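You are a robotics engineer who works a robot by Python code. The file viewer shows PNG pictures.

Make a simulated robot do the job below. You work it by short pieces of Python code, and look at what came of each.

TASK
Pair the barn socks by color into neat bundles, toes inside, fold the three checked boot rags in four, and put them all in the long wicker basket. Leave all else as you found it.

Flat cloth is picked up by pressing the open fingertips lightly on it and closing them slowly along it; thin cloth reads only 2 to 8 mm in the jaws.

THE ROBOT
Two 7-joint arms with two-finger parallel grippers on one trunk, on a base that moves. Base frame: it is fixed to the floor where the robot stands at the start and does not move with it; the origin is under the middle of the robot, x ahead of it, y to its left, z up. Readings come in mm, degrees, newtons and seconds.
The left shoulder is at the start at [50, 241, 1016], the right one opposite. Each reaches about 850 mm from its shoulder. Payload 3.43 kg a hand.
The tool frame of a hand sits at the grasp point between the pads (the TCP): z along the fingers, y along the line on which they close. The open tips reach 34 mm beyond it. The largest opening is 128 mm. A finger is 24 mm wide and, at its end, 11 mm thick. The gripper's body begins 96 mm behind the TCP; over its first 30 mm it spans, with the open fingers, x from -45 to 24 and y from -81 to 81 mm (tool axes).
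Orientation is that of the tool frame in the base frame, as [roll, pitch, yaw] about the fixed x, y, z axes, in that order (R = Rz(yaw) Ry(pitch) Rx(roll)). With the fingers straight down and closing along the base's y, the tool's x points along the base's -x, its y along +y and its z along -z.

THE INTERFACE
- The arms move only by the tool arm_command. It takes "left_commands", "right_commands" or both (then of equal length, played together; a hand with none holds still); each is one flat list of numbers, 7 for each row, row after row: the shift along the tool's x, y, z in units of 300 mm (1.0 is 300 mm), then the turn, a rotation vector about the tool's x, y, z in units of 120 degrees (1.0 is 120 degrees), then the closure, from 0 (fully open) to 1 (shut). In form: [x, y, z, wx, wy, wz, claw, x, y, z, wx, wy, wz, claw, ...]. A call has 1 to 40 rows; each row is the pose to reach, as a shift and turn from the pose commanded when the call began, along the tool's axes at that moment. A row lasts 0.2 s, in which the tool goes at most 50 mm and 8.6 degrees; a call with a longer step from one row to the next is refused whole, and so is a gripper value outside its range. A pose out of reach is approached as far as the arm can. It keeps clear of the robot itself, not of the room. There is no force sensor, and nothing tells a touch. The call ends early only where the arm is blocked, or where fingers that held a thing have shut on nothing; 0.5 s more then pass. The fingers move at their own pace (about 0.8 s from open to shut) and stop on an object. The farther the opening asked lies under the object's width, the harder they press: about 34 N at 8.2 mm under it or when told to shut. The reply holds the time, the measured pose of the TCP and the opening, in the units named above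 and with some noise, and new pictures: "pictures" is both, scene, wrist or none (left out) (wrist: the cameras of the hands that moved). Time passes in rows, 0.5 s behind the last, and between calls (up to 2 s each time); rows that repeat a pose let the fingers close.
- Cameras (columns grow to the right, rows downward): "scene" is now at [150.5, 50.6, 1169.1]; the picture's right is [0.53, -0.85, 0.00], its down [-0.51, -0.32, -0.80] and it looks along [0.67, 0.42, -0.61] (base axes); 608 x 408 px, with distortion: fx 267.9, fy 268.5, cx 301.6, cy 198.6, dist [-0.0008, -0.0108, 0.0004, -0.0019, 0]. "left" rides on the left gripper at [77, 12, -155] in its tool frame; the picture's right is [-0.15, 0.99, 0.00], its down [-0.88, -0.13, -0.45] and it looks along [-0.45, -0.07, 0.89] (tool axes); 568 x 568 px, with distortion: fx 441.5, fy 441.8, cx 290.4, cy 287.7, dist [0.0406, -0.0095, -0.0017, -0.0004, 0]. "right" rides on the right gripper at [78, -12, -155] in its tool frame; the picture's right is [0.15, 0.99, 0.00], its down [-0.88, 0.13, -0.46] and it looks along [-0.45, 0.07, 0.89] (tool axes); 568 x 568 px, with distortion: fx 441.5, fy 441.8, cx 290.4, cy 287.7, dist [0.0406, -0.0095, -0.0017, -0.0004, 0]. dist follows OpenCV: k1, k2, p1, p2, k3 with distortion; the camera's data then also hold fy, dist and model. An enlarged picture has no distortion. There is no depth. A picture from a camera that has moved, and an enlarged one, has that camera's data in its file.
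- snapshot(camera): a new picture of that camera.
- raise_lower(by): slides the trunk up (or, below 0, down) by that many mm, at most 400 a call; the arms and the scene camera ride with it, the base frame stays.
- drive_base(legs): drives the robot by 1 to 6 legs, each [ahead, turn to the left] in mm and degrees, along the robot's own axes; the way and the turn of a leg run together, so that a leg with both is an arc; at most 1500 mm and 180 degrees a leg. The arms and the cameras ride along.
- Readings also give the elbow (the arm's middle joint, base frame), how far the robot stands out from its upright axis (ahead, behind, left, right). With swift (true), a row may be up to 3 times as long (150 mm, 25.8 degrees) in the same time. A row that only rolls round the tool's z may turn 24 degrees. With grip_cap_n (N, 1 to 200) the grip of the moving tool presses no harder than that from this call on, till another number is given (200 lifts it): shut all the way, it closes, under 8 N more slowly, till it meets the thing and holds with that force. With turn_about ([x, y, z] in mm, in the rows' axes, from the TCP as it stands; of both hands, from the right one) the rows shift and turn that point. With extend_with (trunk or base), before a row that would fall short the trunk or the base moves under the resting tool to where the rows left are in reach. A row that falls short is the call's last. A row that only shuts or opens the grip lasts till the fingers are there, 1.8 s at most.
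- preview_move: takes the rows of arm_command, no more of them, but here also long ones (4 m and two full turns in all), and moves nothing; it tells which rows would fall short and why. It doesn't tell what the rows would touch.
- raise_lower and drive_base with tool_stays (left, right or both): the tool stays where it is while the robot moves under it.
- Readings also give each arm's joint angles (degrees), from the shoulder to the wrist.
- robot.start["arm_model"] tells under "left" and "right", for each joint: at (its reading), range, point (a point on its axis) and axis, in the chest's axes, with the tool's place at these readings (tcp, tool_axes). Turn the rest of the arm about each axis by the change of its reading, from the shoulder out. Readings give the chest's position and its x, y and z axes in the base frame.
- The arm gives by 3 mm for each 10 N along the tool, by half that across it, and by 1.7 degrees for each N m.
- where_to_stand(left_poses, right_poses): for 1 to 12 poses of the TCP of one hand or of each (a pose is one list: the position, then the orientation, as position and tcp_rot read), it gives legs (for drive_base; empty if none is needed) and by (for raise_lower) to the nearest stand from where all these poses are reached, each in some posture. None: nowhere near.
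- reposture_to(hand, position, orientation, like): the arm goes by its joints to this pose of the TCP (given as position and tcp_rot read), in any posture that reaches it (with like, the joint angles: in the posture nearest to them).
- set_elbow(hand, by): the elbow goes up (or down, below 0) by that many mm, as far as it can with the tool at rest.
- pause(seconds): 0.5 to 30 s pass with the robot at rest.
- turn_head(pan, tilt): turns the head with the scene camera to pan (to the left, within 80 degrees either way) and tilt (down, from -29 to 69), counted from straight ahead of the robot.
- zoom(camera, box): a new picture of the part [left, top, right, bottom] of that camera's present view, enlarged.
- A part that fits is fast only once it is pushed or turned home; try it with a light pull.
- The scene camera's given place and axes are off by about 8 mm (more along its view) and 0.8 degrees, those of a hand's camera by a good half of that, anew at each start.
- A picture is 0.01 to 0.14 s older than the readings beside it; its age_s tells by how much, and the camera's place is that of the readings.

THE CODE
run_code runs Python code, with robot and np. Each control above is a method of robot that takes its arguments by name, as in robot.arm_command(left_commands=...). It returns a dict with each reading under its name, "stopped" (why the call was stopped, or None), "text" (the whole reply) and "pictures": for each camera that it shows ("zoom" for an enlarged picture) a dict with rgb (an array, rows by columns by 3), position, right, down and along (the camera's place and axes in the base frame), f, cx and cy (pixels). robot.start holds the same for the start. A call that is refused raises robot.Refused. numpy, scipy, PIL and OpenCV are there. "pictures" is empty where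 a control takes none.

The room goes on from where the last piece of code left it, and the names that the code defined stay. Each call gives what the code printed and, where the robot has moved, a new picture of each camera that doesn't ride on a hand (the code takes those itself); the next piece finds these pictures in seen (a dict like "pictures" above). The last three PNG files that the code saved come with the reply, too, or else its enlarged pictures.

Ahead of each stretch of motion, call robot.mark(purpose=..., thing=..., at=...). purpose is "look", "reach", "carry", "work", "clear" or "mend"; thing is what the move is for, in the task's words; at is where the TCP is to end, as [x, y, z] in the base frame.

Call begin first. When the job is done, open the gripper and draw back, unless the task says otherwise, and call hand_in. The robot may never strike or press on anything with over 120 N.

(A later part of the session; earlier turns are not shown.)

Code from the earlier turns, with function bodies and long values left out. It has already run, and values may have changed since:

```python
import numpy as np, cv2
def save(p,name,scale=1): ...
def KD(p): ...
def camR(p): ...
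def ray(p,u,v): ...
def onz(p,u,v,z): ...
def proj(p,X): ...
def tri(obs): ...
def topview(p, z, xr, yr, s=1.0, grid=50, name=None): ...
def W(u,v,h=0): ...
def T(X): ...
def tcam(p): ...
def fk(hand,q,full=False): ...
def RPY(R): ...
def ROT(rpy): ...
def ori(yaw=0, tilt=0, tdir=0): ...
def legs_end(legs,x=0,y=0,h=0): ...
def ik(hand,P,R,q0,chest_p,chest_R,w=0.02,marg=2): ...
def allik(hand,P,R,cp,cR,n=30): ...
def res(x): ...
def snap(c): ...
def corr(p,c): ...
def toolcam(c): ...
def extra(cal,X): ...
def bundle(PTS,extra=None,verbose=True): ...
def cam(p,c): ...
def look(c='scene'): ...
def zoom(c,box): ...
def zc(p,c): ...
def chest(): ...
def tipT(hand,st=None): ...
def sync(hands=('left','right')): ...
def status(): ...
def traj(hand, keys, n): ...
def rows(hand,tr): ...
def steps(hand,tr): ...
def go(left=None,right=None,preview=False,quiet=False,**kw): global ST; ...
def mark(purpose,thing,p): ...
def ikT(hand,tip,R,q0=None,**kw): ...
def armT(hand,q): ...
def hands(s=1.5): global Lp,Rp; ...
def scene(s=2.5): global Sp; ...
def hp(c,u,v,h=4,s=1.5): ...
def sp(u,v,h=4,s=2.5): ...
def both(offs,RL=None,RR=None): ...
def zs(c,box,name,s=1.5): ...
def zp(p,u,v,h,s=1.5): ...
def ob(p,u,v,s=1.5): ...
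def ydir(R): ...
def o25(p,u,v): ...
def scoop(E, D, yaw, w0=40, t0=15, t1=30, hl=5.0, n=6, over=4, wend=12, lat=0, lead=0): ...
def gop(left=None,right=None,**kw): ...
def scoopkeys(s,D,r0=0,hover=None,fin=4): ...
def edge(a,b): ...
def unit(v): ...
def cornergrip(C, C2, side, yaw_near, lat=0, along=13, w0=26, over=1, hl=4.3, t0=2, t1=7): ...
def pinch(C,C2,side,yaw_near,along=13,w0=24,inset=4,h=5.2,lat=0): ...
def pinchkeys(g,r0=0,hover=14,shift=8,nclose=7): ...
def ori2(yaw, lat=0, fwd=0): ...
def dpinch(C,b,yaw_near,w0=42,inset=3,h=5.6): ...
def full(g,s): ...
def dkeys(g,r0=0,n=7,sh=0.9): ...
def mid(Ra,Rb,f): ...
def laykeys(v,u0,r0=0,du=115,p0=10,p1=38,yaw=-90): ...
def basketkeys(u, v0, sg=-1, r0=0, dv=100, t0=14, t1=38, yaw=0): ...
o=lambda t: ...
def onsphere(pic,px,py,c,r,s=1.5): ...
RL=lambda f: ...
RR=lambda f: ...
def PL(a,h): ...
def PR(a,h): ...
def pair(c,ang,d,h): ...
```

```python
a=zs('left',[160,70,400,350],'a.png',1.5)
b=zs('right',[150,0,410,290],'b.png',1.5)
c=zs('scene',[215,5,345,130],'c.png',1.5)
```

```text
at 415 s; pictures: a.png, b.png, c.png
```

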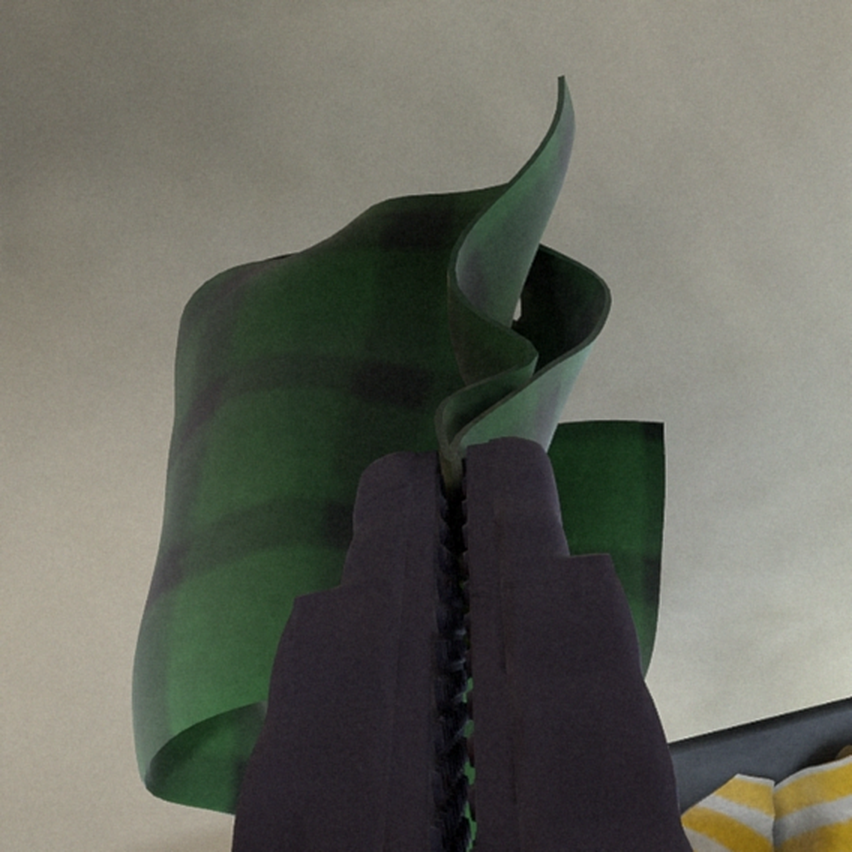

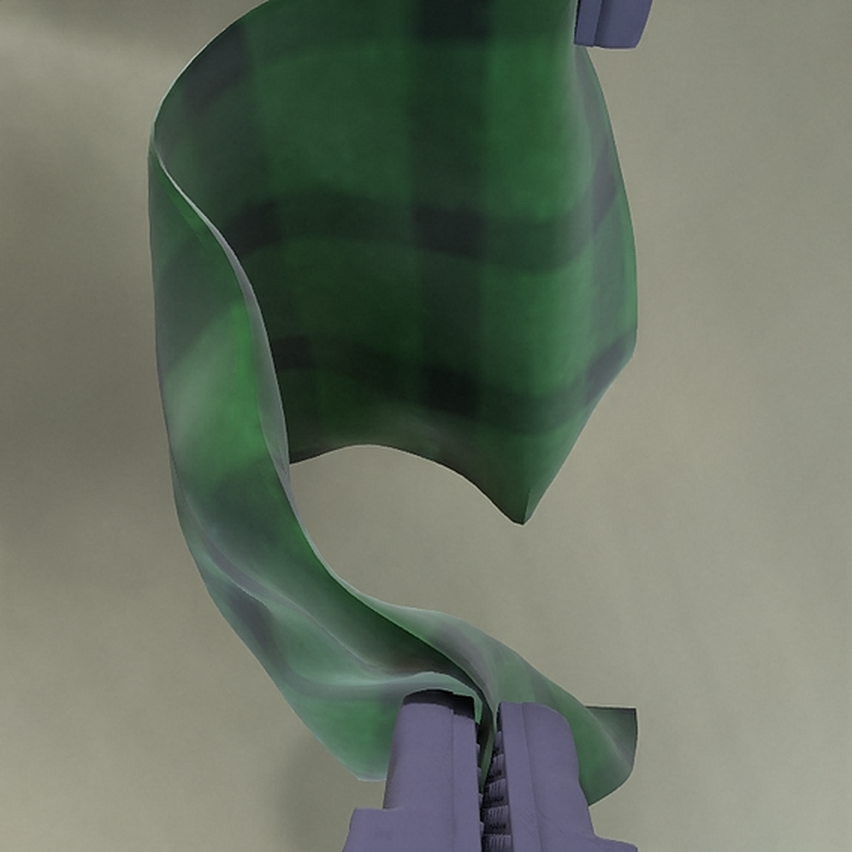

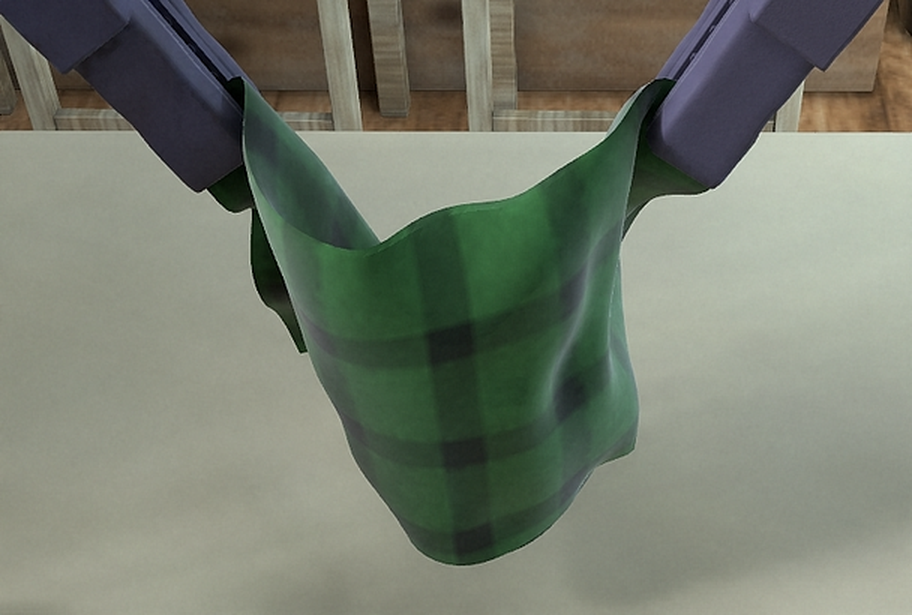

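```python
mark('mend','green boot rag',(375,460.5,165))
gop([(3,(360,452,168),ori2(-90,9,9),None),(4,(375,460.5,165),ori2(-90,2,10),None),(5,None,ori2(-90,0,10),None)],
    [(3,(360,256,168),ori2(-90,-9,9),None),(4,(375,247.5,165),ori2(-90,-2,10),None),(5,None,ori2(-90,0,10),None)])
a=zs('left',[170,90,410,330],'a.png',1.3)
b=zs('right',[170,40,410,330],'b.png',1.3)
c=zs('scene',[205,0,355,120],'c.png',1.5)
```

```text
left tip [375.1 459.9 165.7] err [ 0.1 -0.6  0.7] rot err 0.3 w 2.3 q [116, 24, -97, 73, 104, -94, -42] elb [121. 668. 368.]
right tip [375.3 247.2 165.5] err [ 0.3 -0.3  0.5] rot err 0.1 w 2.3 q [122, 13, -108, 67, -65, 87, -40] elb [125.  28. 402.]
t 416.9 chest [-190.  316.  243.]
at 417 s; pictures: scene, a.png, b.png, c.png
```

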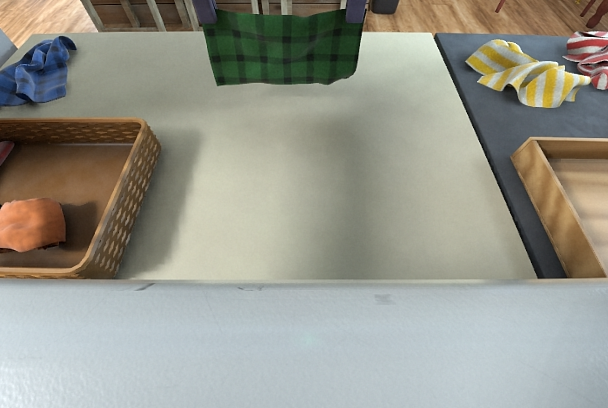

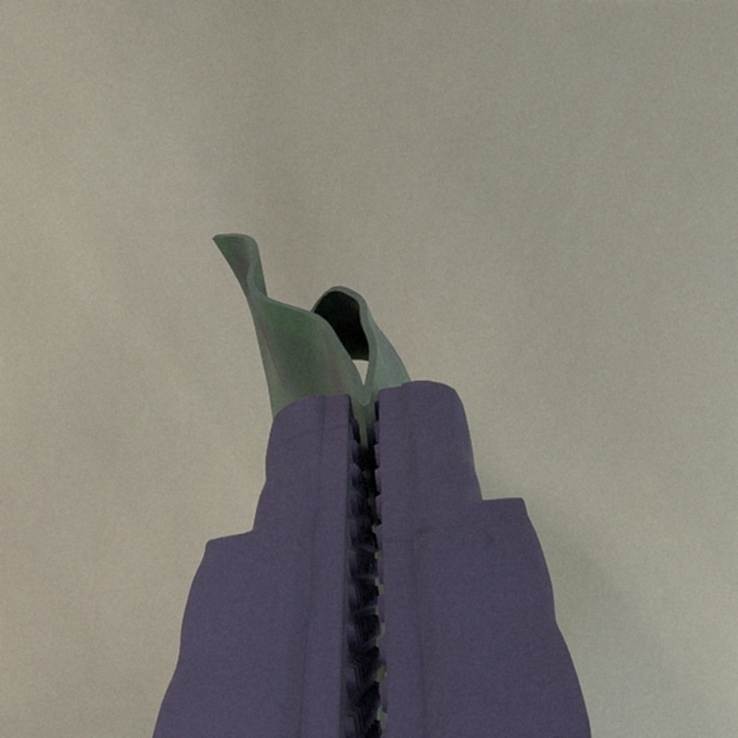

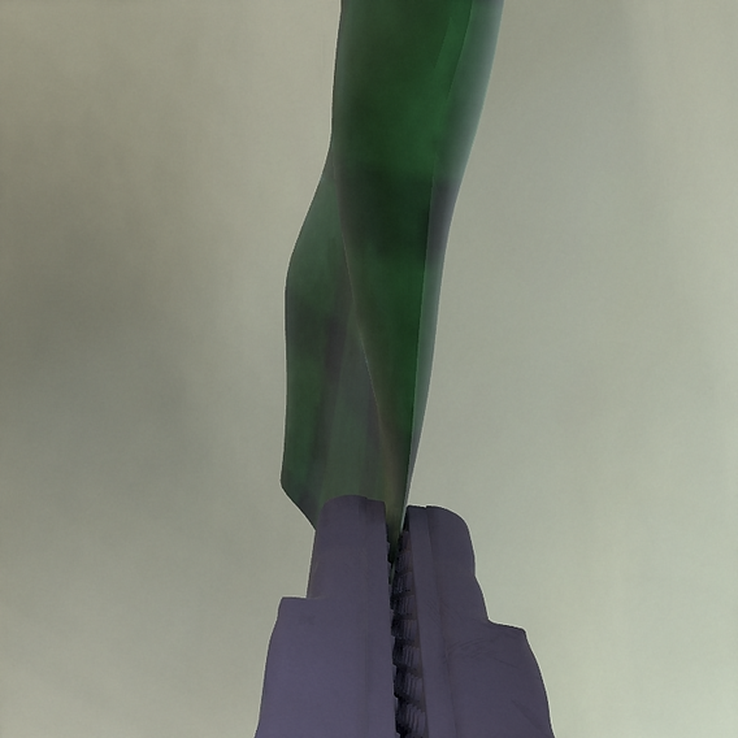

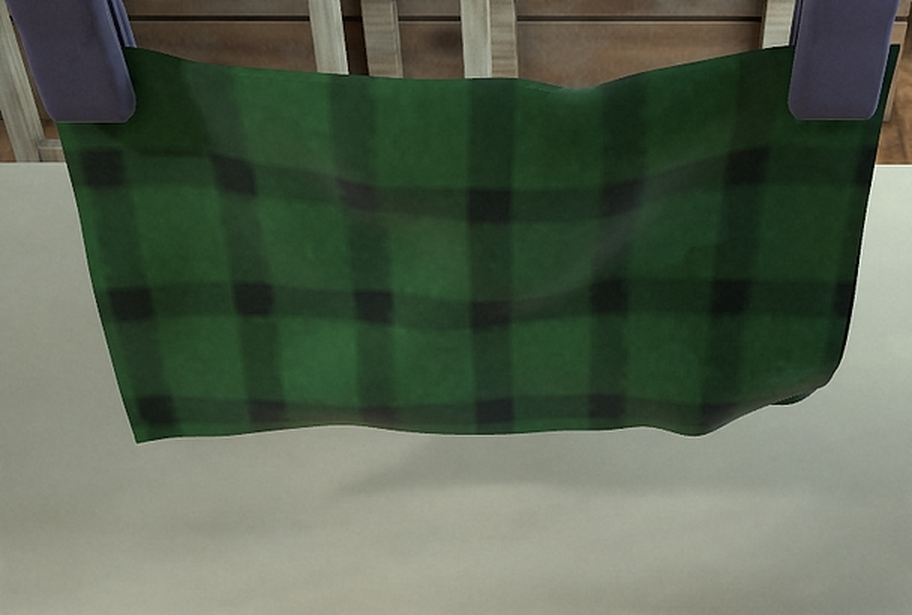

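```python
mark('mend','green boot rag',(375,460.5,165))
def shk(v,v1):
    return [(1,(368,v,150),None,None),(2,(345,v,285),None,None),(3,(360,v,150),None,None),(4,(345,v,285),None,None),(5,(368,v,155),None,None),(6,(375,v1,165),None,None),(7,None,None,None)]
go(shk(457,460.5),shk(251,247.5),preview=True)
```

```text
{'left': (136.9, 0.0), 'right': (136.9, 0.0)}
every row is in reach
at 417 s; pictures: scene
```

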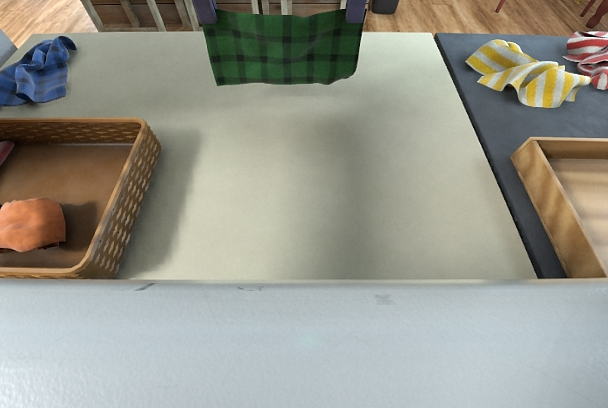

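```python
go(shk(457,460.5),shk(251,247.5),swift=True)
a=zs('left',[170,90,410,330],'a.png',1.3)
b=zs('right',[170,40,410,330],'b.png',1.3)
c=zs('scene',[205,0,355,120],'c.png',1.5)
```

```text
left tip [374.  459.5 165.8] err [-1.  -1.   0.8] rot err 0.6 w 2.3 q [116, 24, -97, 73, 104, -94, -41] elb [120. 668. 369.]
right tip [375.2 247.1 165.2] err [ 0.2 -0.4  0.2] rot err 0.1 w 2.3 q [123, 13, -109, 67, -64, 87, -40] elb [124.  29. 402.]
t 419.5 chest [-190.  316.  242.]
at 421 s; pictures: scene, a.png, b.png, c.png
```

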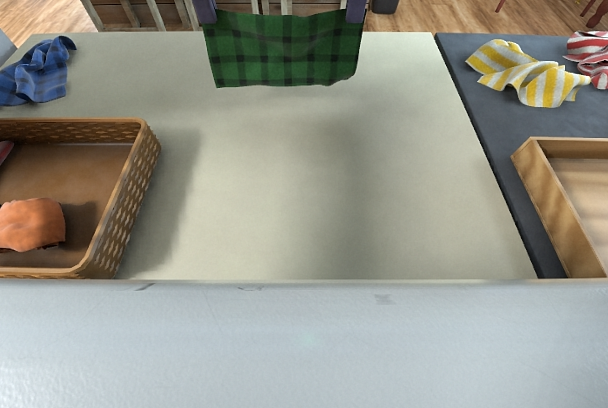

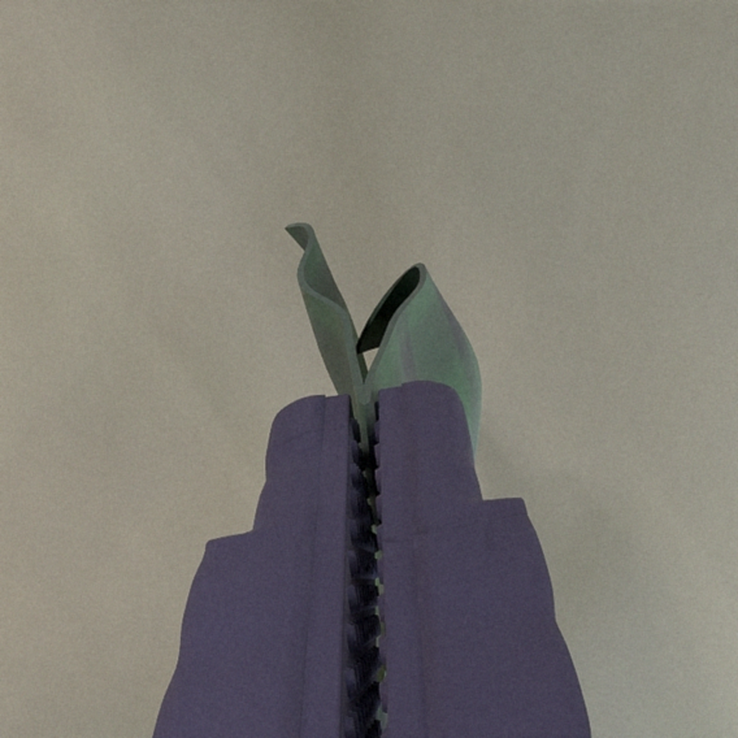

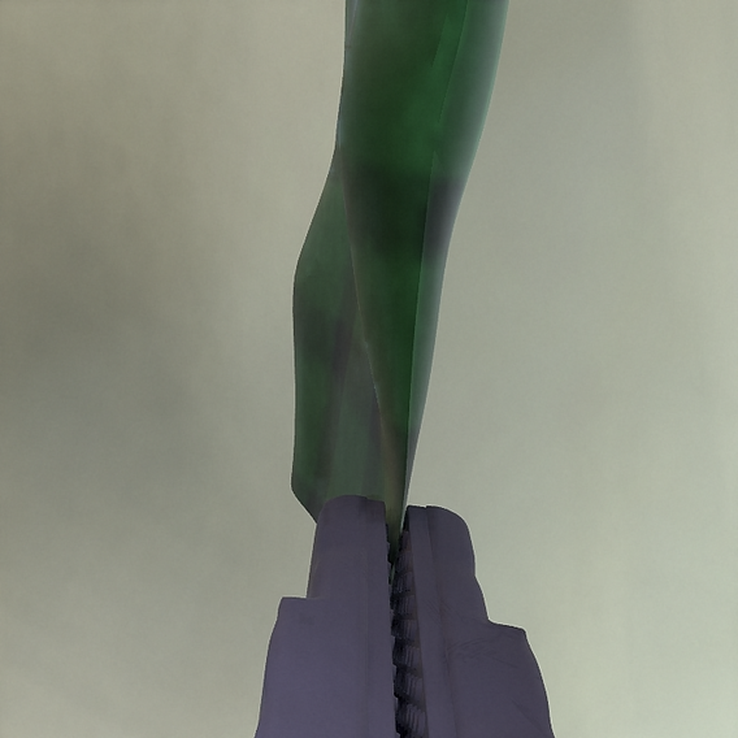

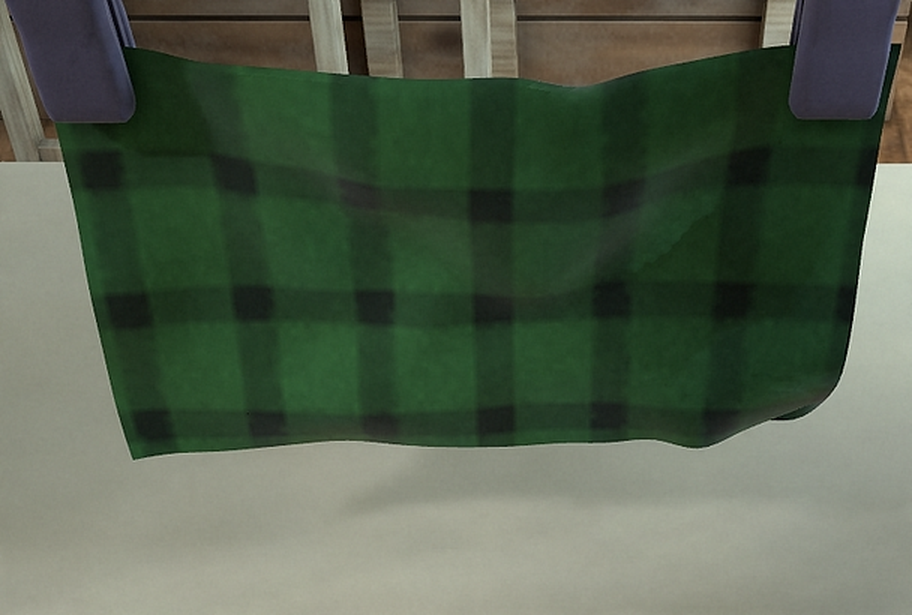

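```python
a=zs('left',[245,150,345,250],'a.png',1.5)
b=zs('scene',[310,35,370,95],'b.png',1.5)
print(a['position'],T(a['position']) if callable(T) else None)
```

```text
[350.63 529.33 342.96] [   3.57  582.25 -431.04]
at 422 s; pictures: a.png, b.png
```

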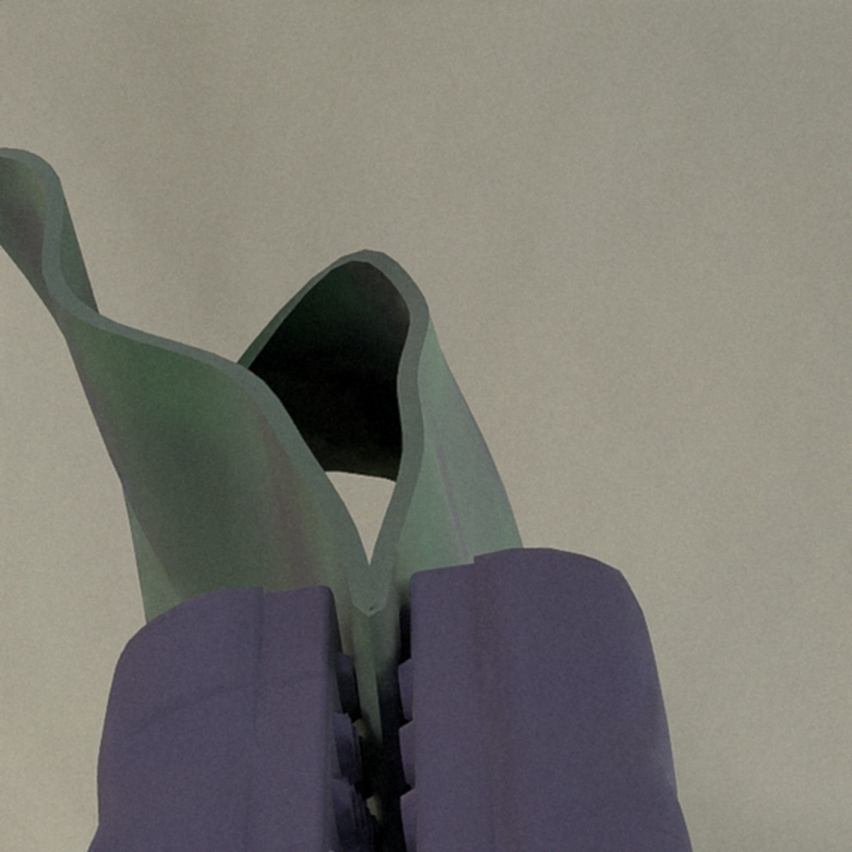

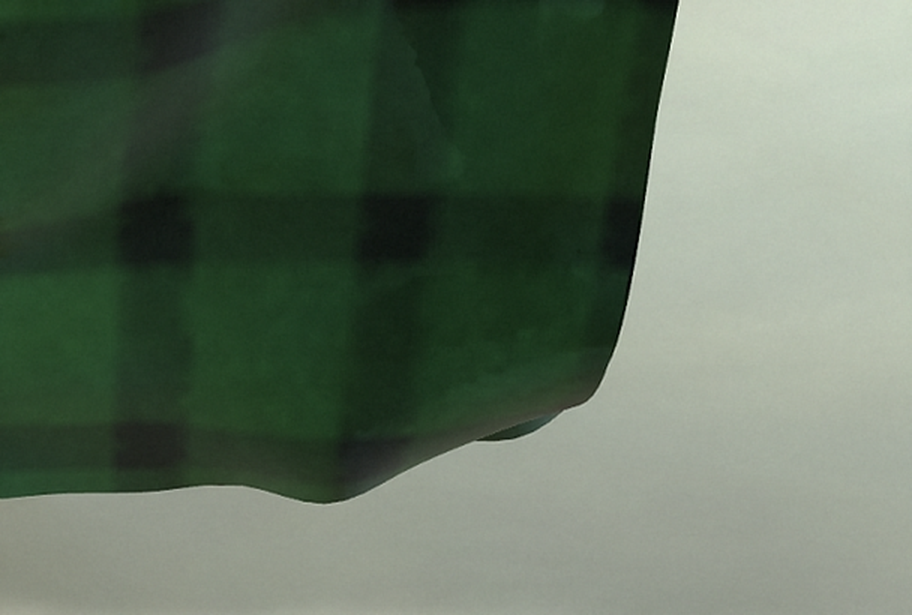

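```python
def shk2(v,v1):
    return [(1,(355,v,215),None,None),(2,(325,v,355),None,None),(3,(345,v,212),None,None),(4,(355,v,150),None,None),(5,(340,v,290),None,None),(6,(365,v,155),None,None),(7,(375,v1,165),None,None),(8,None,None,None)]
mark('mend','green boot rag',(375,460.5,165))
gop(shk2(457,460.5),shk2(251,247.5),swift=True)
robot.pause(seconds=0.5)
a=zs('left',[170,90,410,330],'a.png',1.3)
b=zs('right',[170,40,410,330],'b.png',1.3)
c=zs('scene',[205,0,355,120],'c.png',1.5)
```

```text
left tip [374.2 459.4 165.4] err [-0.8 -1.1  0.4] rot err 0.6 w 2.3 q [120, 24, -104, 73, 109, -90, -42] elb [114. 665. 385.]
right tip [374.6 247.4 165.2] err [-0.4 -0.1  0.2] rot err 0.1 w 2.3 q [123, 13, -109, 67, -64, 87, -40] elb [124.  28. 403.]
t 425.0 chest [-190.  316.  243.]
at 427 s; pictures: scene, a.png, b.png, c.png
```

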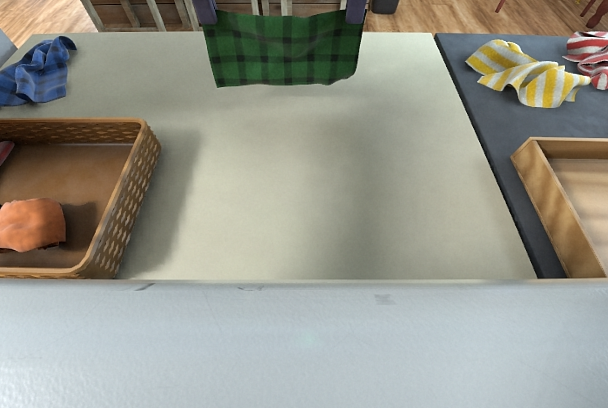

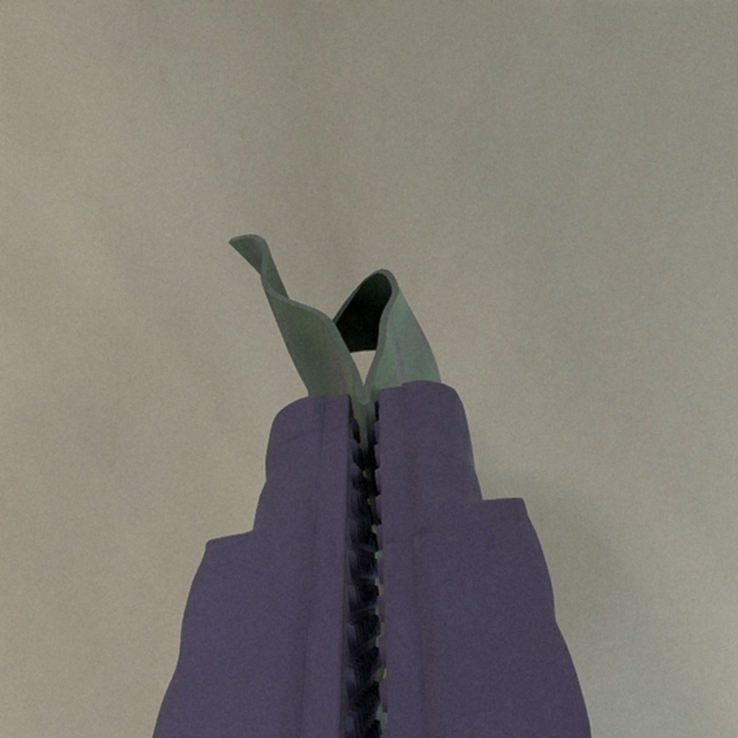

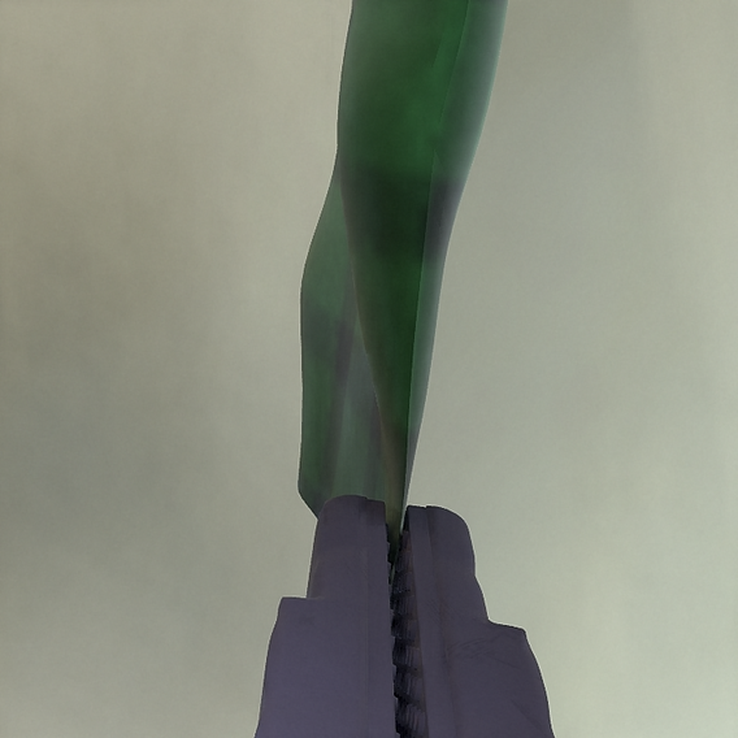

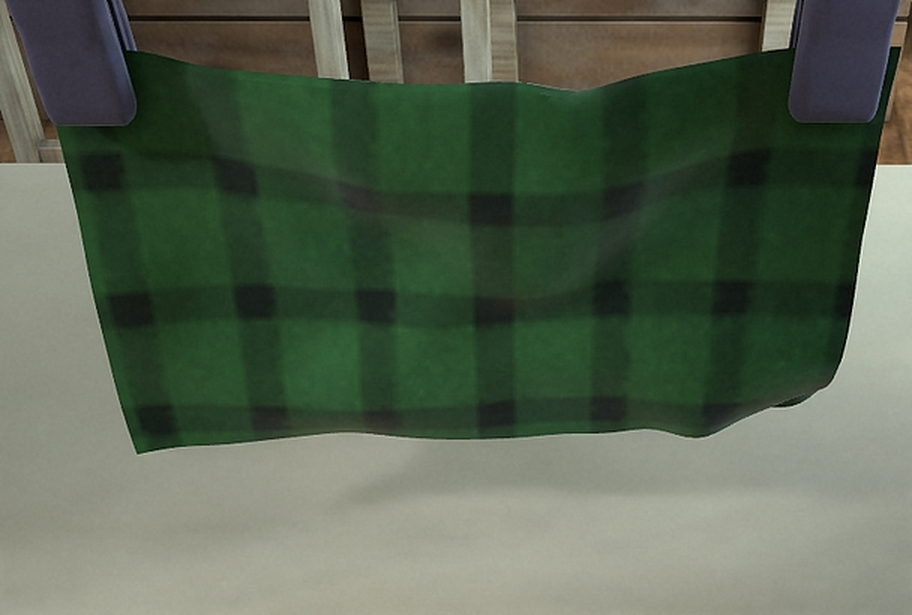

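```python
mark('mend','green boot rag',(425,452,62))
def rt(L,u,h,d=211):
    L=np.array(L,float); return (u,L[1]-np.sqrt(d*d-(L[0]-u)**2-(L[2]-h)**2),h)
Lk=[(2,(362,460,128)),(4,(374,460,104)),(6,(398,458,80)),(8,(428,455,58))]
Rk=[(2,362,165),(4,368,160),(6,380,152),(8,398,142)]
la=[7,11,14,16]
gop([(r,p,ori2(-90,l,6),None) for (r,p),l in zip(Lk,la)],[(r,rt(p,u,h),ori2(-90,l*.6,8),None) for (r,p),(_,u,h),l in zip(Lk,Rk,la)])
a=zs('left',[60,40,420,400],'a.png',1.5)
c=zs('scene',[200,0,370,125],'c.png',1.8)
```

```text
left tip [427.6 455.   58.1] err [-0.4 -0.   0.1] rot err 0.5 w 2.3 q [103, 26, -100, 61, 112, -78, -58] elb [139. 679. 303.]
right tip [397.6 263.4 141.2] err [-0.4 -0.3 -0.8] rot err 0.3 w 2.3 q [118, -2, -113, 48, -67, 94, -44] elb [139. 105. 380.]
t 428.8 chest [-190.  316.  242.]
at 429 s; pictures: scene, a.png, c.png
```

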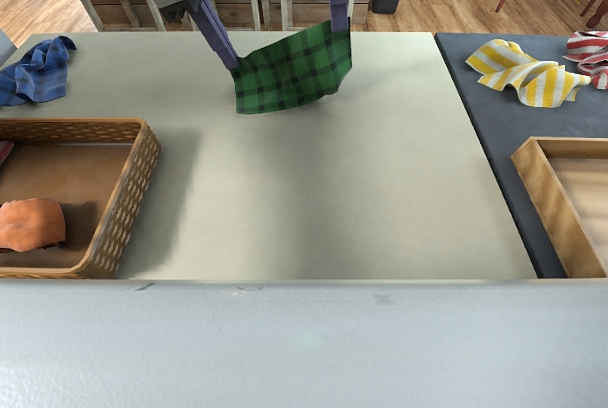

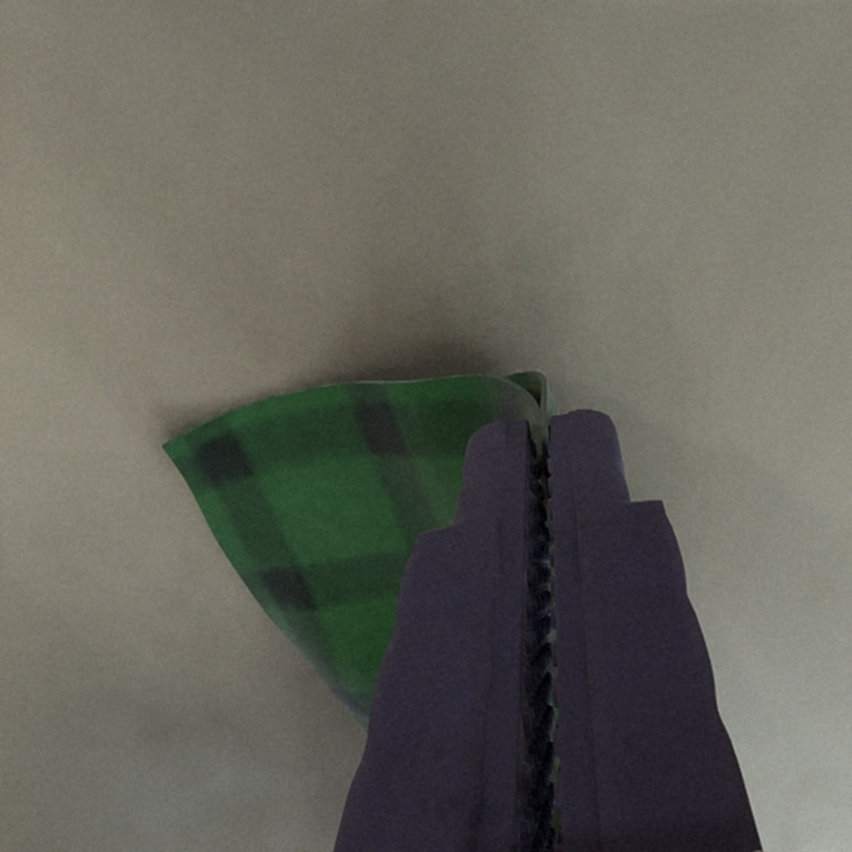

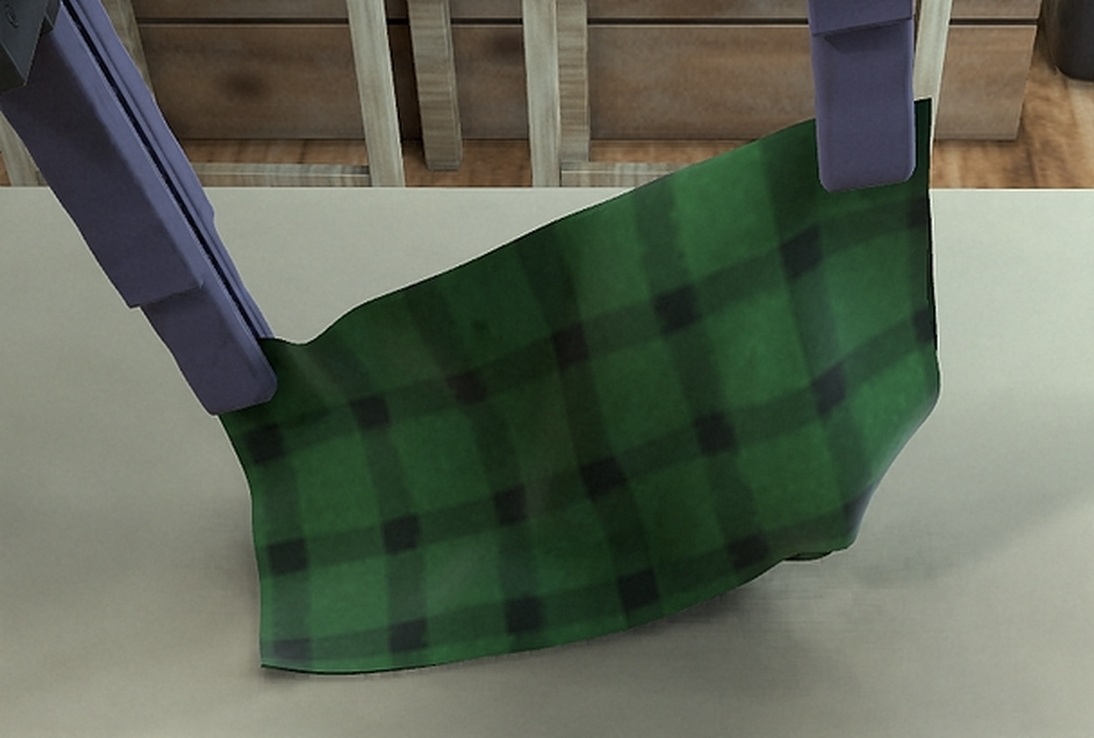

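```python
a=zs('left',[115,175,215,275],'a.png',1.3)
c=zs('scene',[228,85,288,125],'c.png',1.8)
```

```text
at 429 s; pictures: a.png, c.png
```

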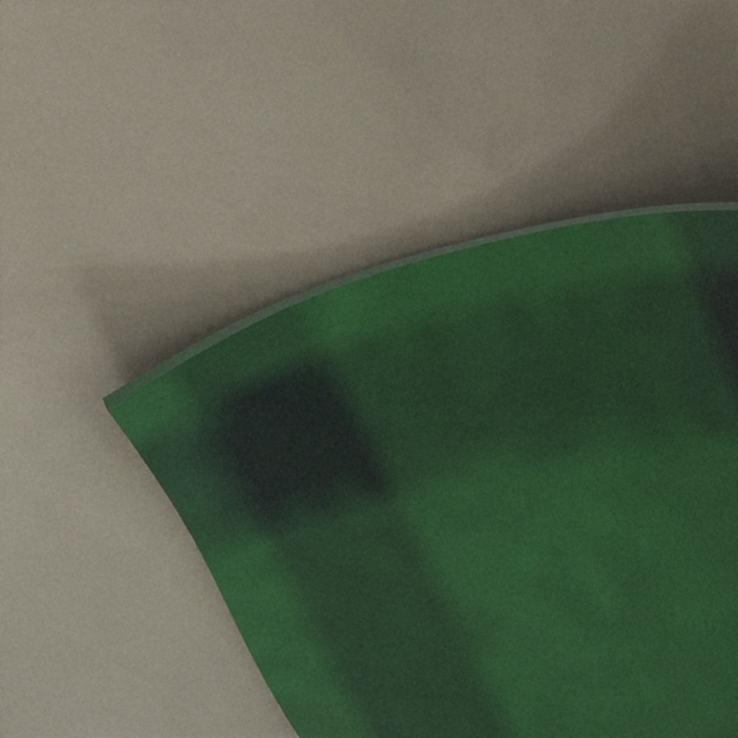

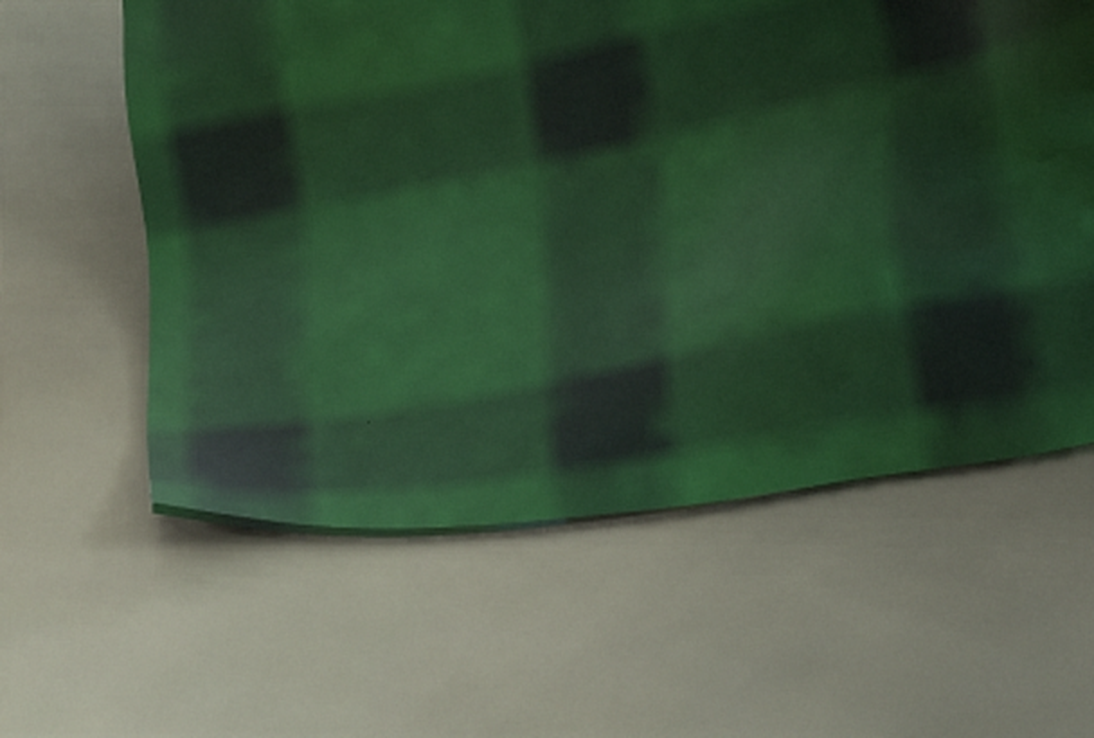

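```python
mark('mend','green boot rag',(410,460.5,150))
Lk=[(2,(436,456,85)),(4,(428,458,122)),(6,(410,460.5,150))]
Rk=[(2,404,145),(4,408,148),(6,410,150)]
la=[12,5,0]
gop([(r,p,ori2(-90,l,8),None) for (r,p),l in zip(Lk,la)],[(r,rt(p,u,h,212),ori2(-90,l*.6,8),None) for (r,p),(_,u,h),l in zip(Lk,Rk,la)])
a=zs('left',[170,90,410,330],'a.png',1.3)
b=zs('right',[170,40,410,330],'b.png',1.3)
c=zs('scene',[205,0,355,120],'c.png',1.5)
```

```text
left tip [409.4 459.7 150.7] err [-0.6 -0.8  0.7] rot err 0.5 w 2.3 q [116, 17, -104, 58, 108, -92, -51] elb [132. 633. 369.]
right tip [410.1 248.6 149.6] err [ 0.1  0.1 -0.4] rot err 0.2 w 2.3 q [117, 6, -109, 52, -65, 89, -48] elb [140.  61. 380.]
t 430.7 chest [-190.  317.  243.]
at 432 s; pictures: scene, a.png, b.png, c.png
```

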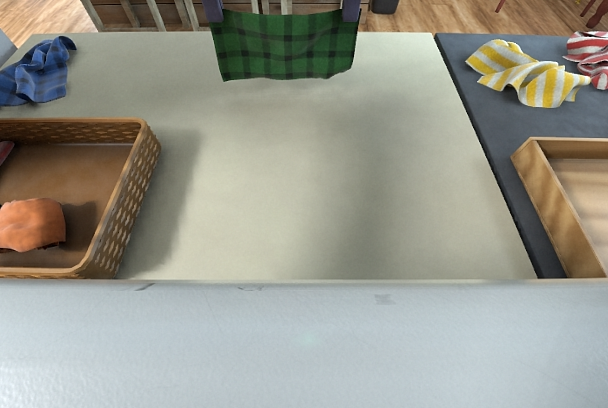

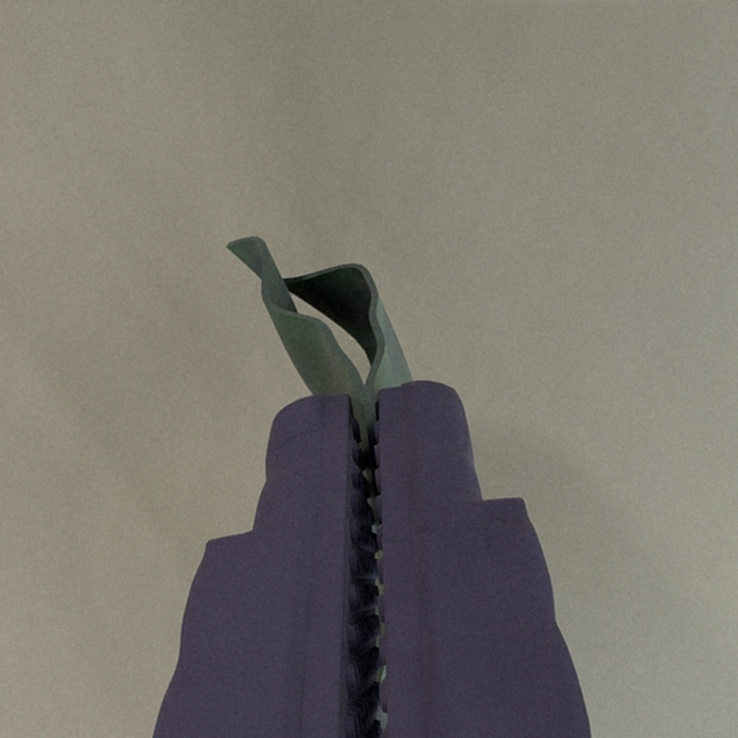

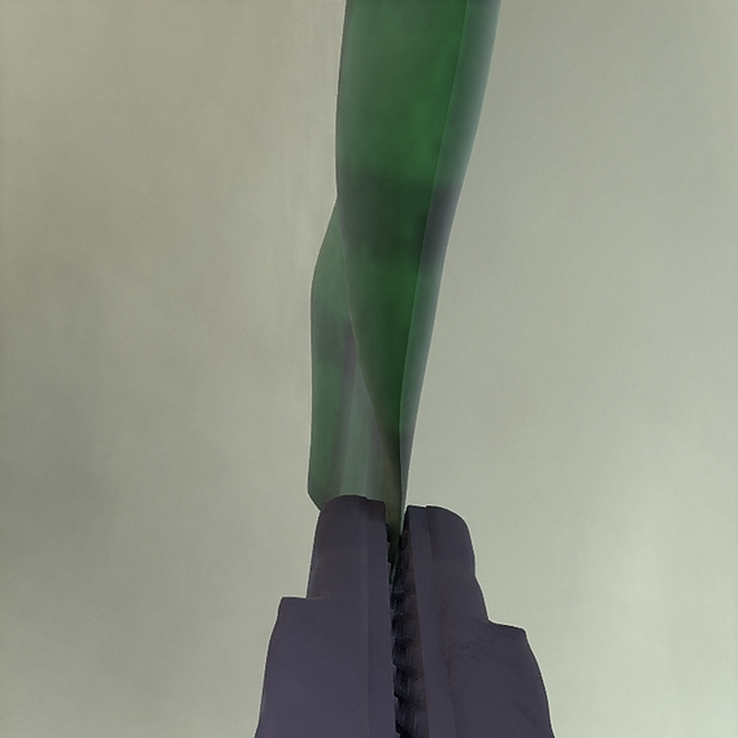

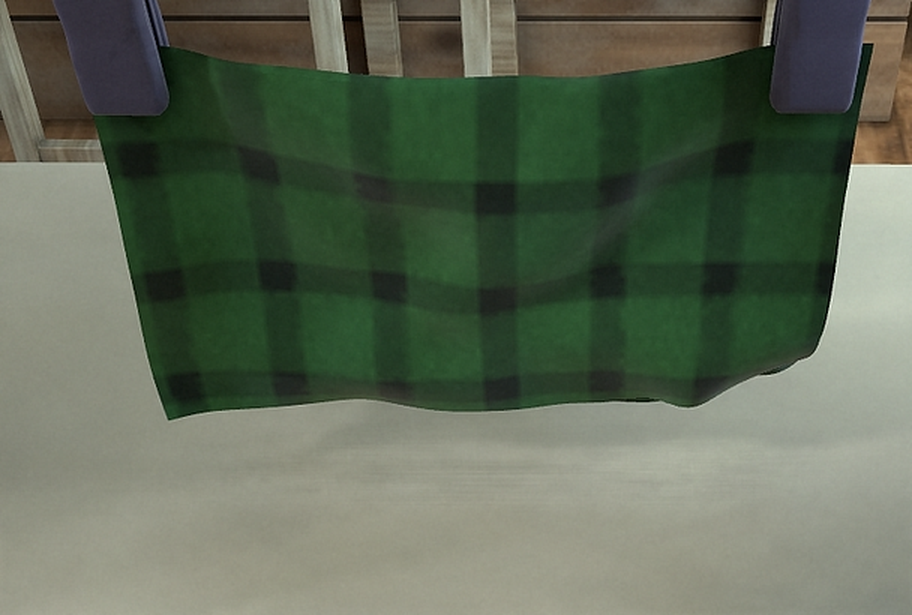

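```python
mark('mend','green boot rag',(400,460.5,152))
def shk3(v,v1):
    return [(1,(385,v,280),None,None),(2,(392,v,150),None,None),(3,(380,v,280),None,None),(4,(396,v,150),None,None),(5,(400,v1,152),None,None),(6,None,None,None)]
gop(shk3(457,460.5),shk3(251,247.5),swift=True)
robot.pause(seconds=0.5)
a=zs('left',[210,130,350,270],'a.png',1.3)
b=zs('right',[170,40,410,330],'b.png',1.3)
c=zs('scene',[205,0,365,120],'c.png',1.5)
```

```text
left tip [399.9 459.9 152.2] err [-0.1 -0.6  0.2] rot err 0.2 w 2.3 q [117, 19, -104, 62, 109, -92, -49] elb [128. 642. 373.]
right tip [400.3 247.8 151.3] err [ 0.3  0.3 -0.7] rot err 0.2 w 2.3 q [119, 8, -110, 56, -64, 89, -46] elb [137.  53. 386.]
t 434.2 chest [-190.  316.  243.]
at 435 s; pictures: scene, a.png, b.png, c.png
```

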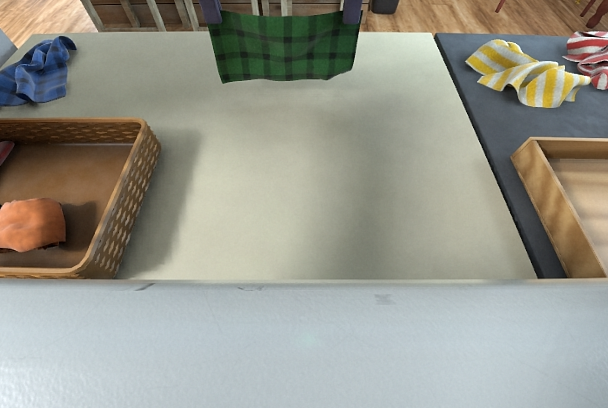

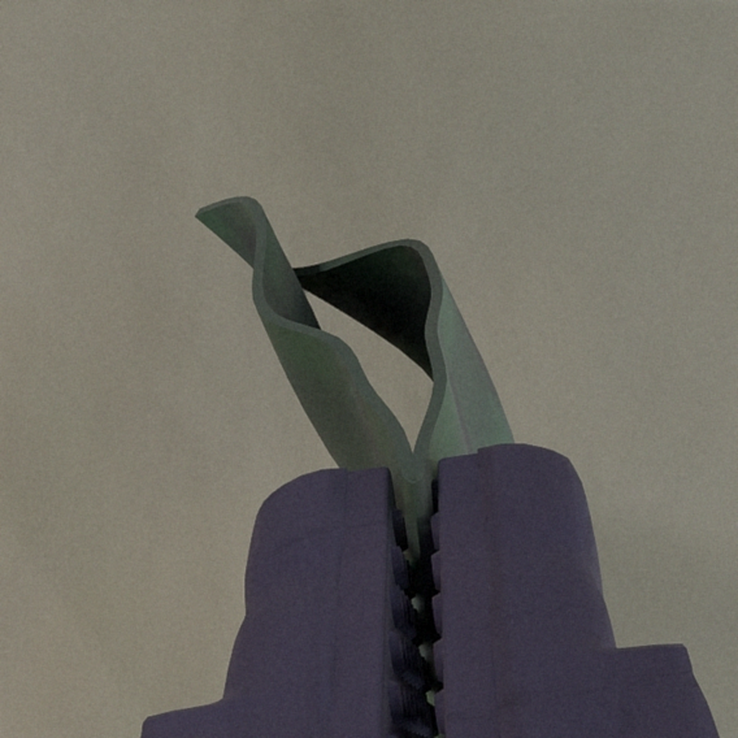

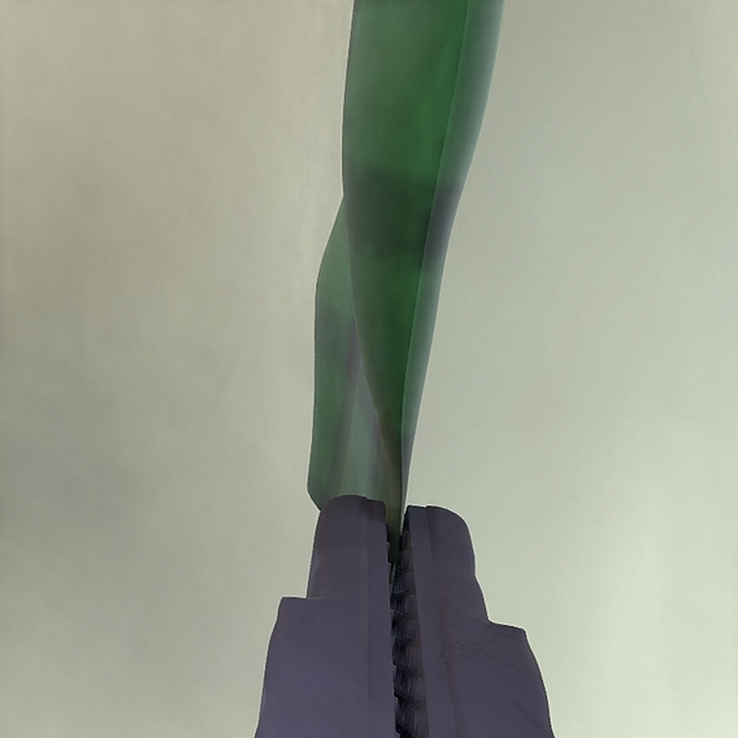

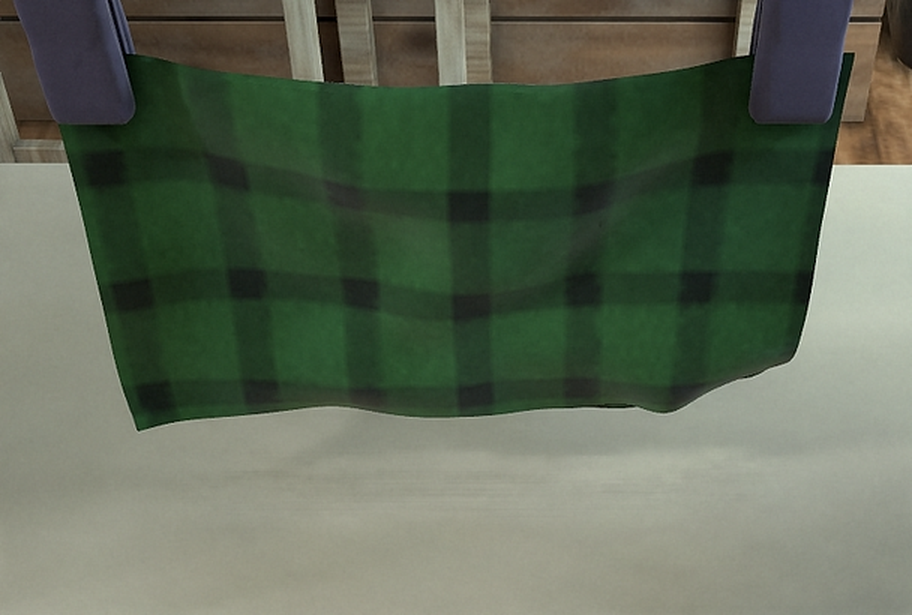

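```python
mark('mend','green boot rag',(300,268,20))
def lt(R,u,h,d=211):
    R=np.array(R,float); return (u,R[1]+np.sqrt(d*d-(R[0]-u)**2-(R[2]-h)**2),h)
Rk=[(2,(404,249,120)),(4,(392,252,96)),(6,(366,257,66)),(8,(332,263,38)),(10,(300,268,20))]
Lk=[(400,152,211),(394,150,211),(380,146,210),(362,142,206),(345,138,200)]
fw=[10,14,22,31,38]; la=[-4,-8,-12,-12,-10]
Lkeys=[(r,lt(p,*l),ori2(-90,a*1.6,8),None) for (r,p),l,a in zip(Rk,Lk,la)]
Rkeys=[(r,p,ori2(-90,a,f),None) for (r,p),a,f in zip(Rk,la,fw)]
print([np.round(k[1]) for k in Lkeys])
gop(Lkeys,Rkeys)
hands()
c=zs('scene',[190,0,390,150],'c.png',1.8)
```

```text
[array([400., 458., 152.]), array([394., 456., 150.]), array([380., 451., 146.]), array([362., 438., 142.]), array([345., 423., 138.])]
left tip [344.5 421.8 138.4] err [-0.5 -1.3  0.4] rot err 0.4 w 2.3 q [120, 9, -108, 71, 107, -98, -33] elb [129. 588. 392.]
right tip [299.5 267.7  19.5] err [-0.5 -0.3 -0.5] rot err 0.3 w 2.3 q [120, 26, -123, 126, -123, 57, 21] elb [117. -42. 375.]
t 437.9 chest [-190.  316.  242.]
at 438 s; pictures: scene, h.png, c.png
```

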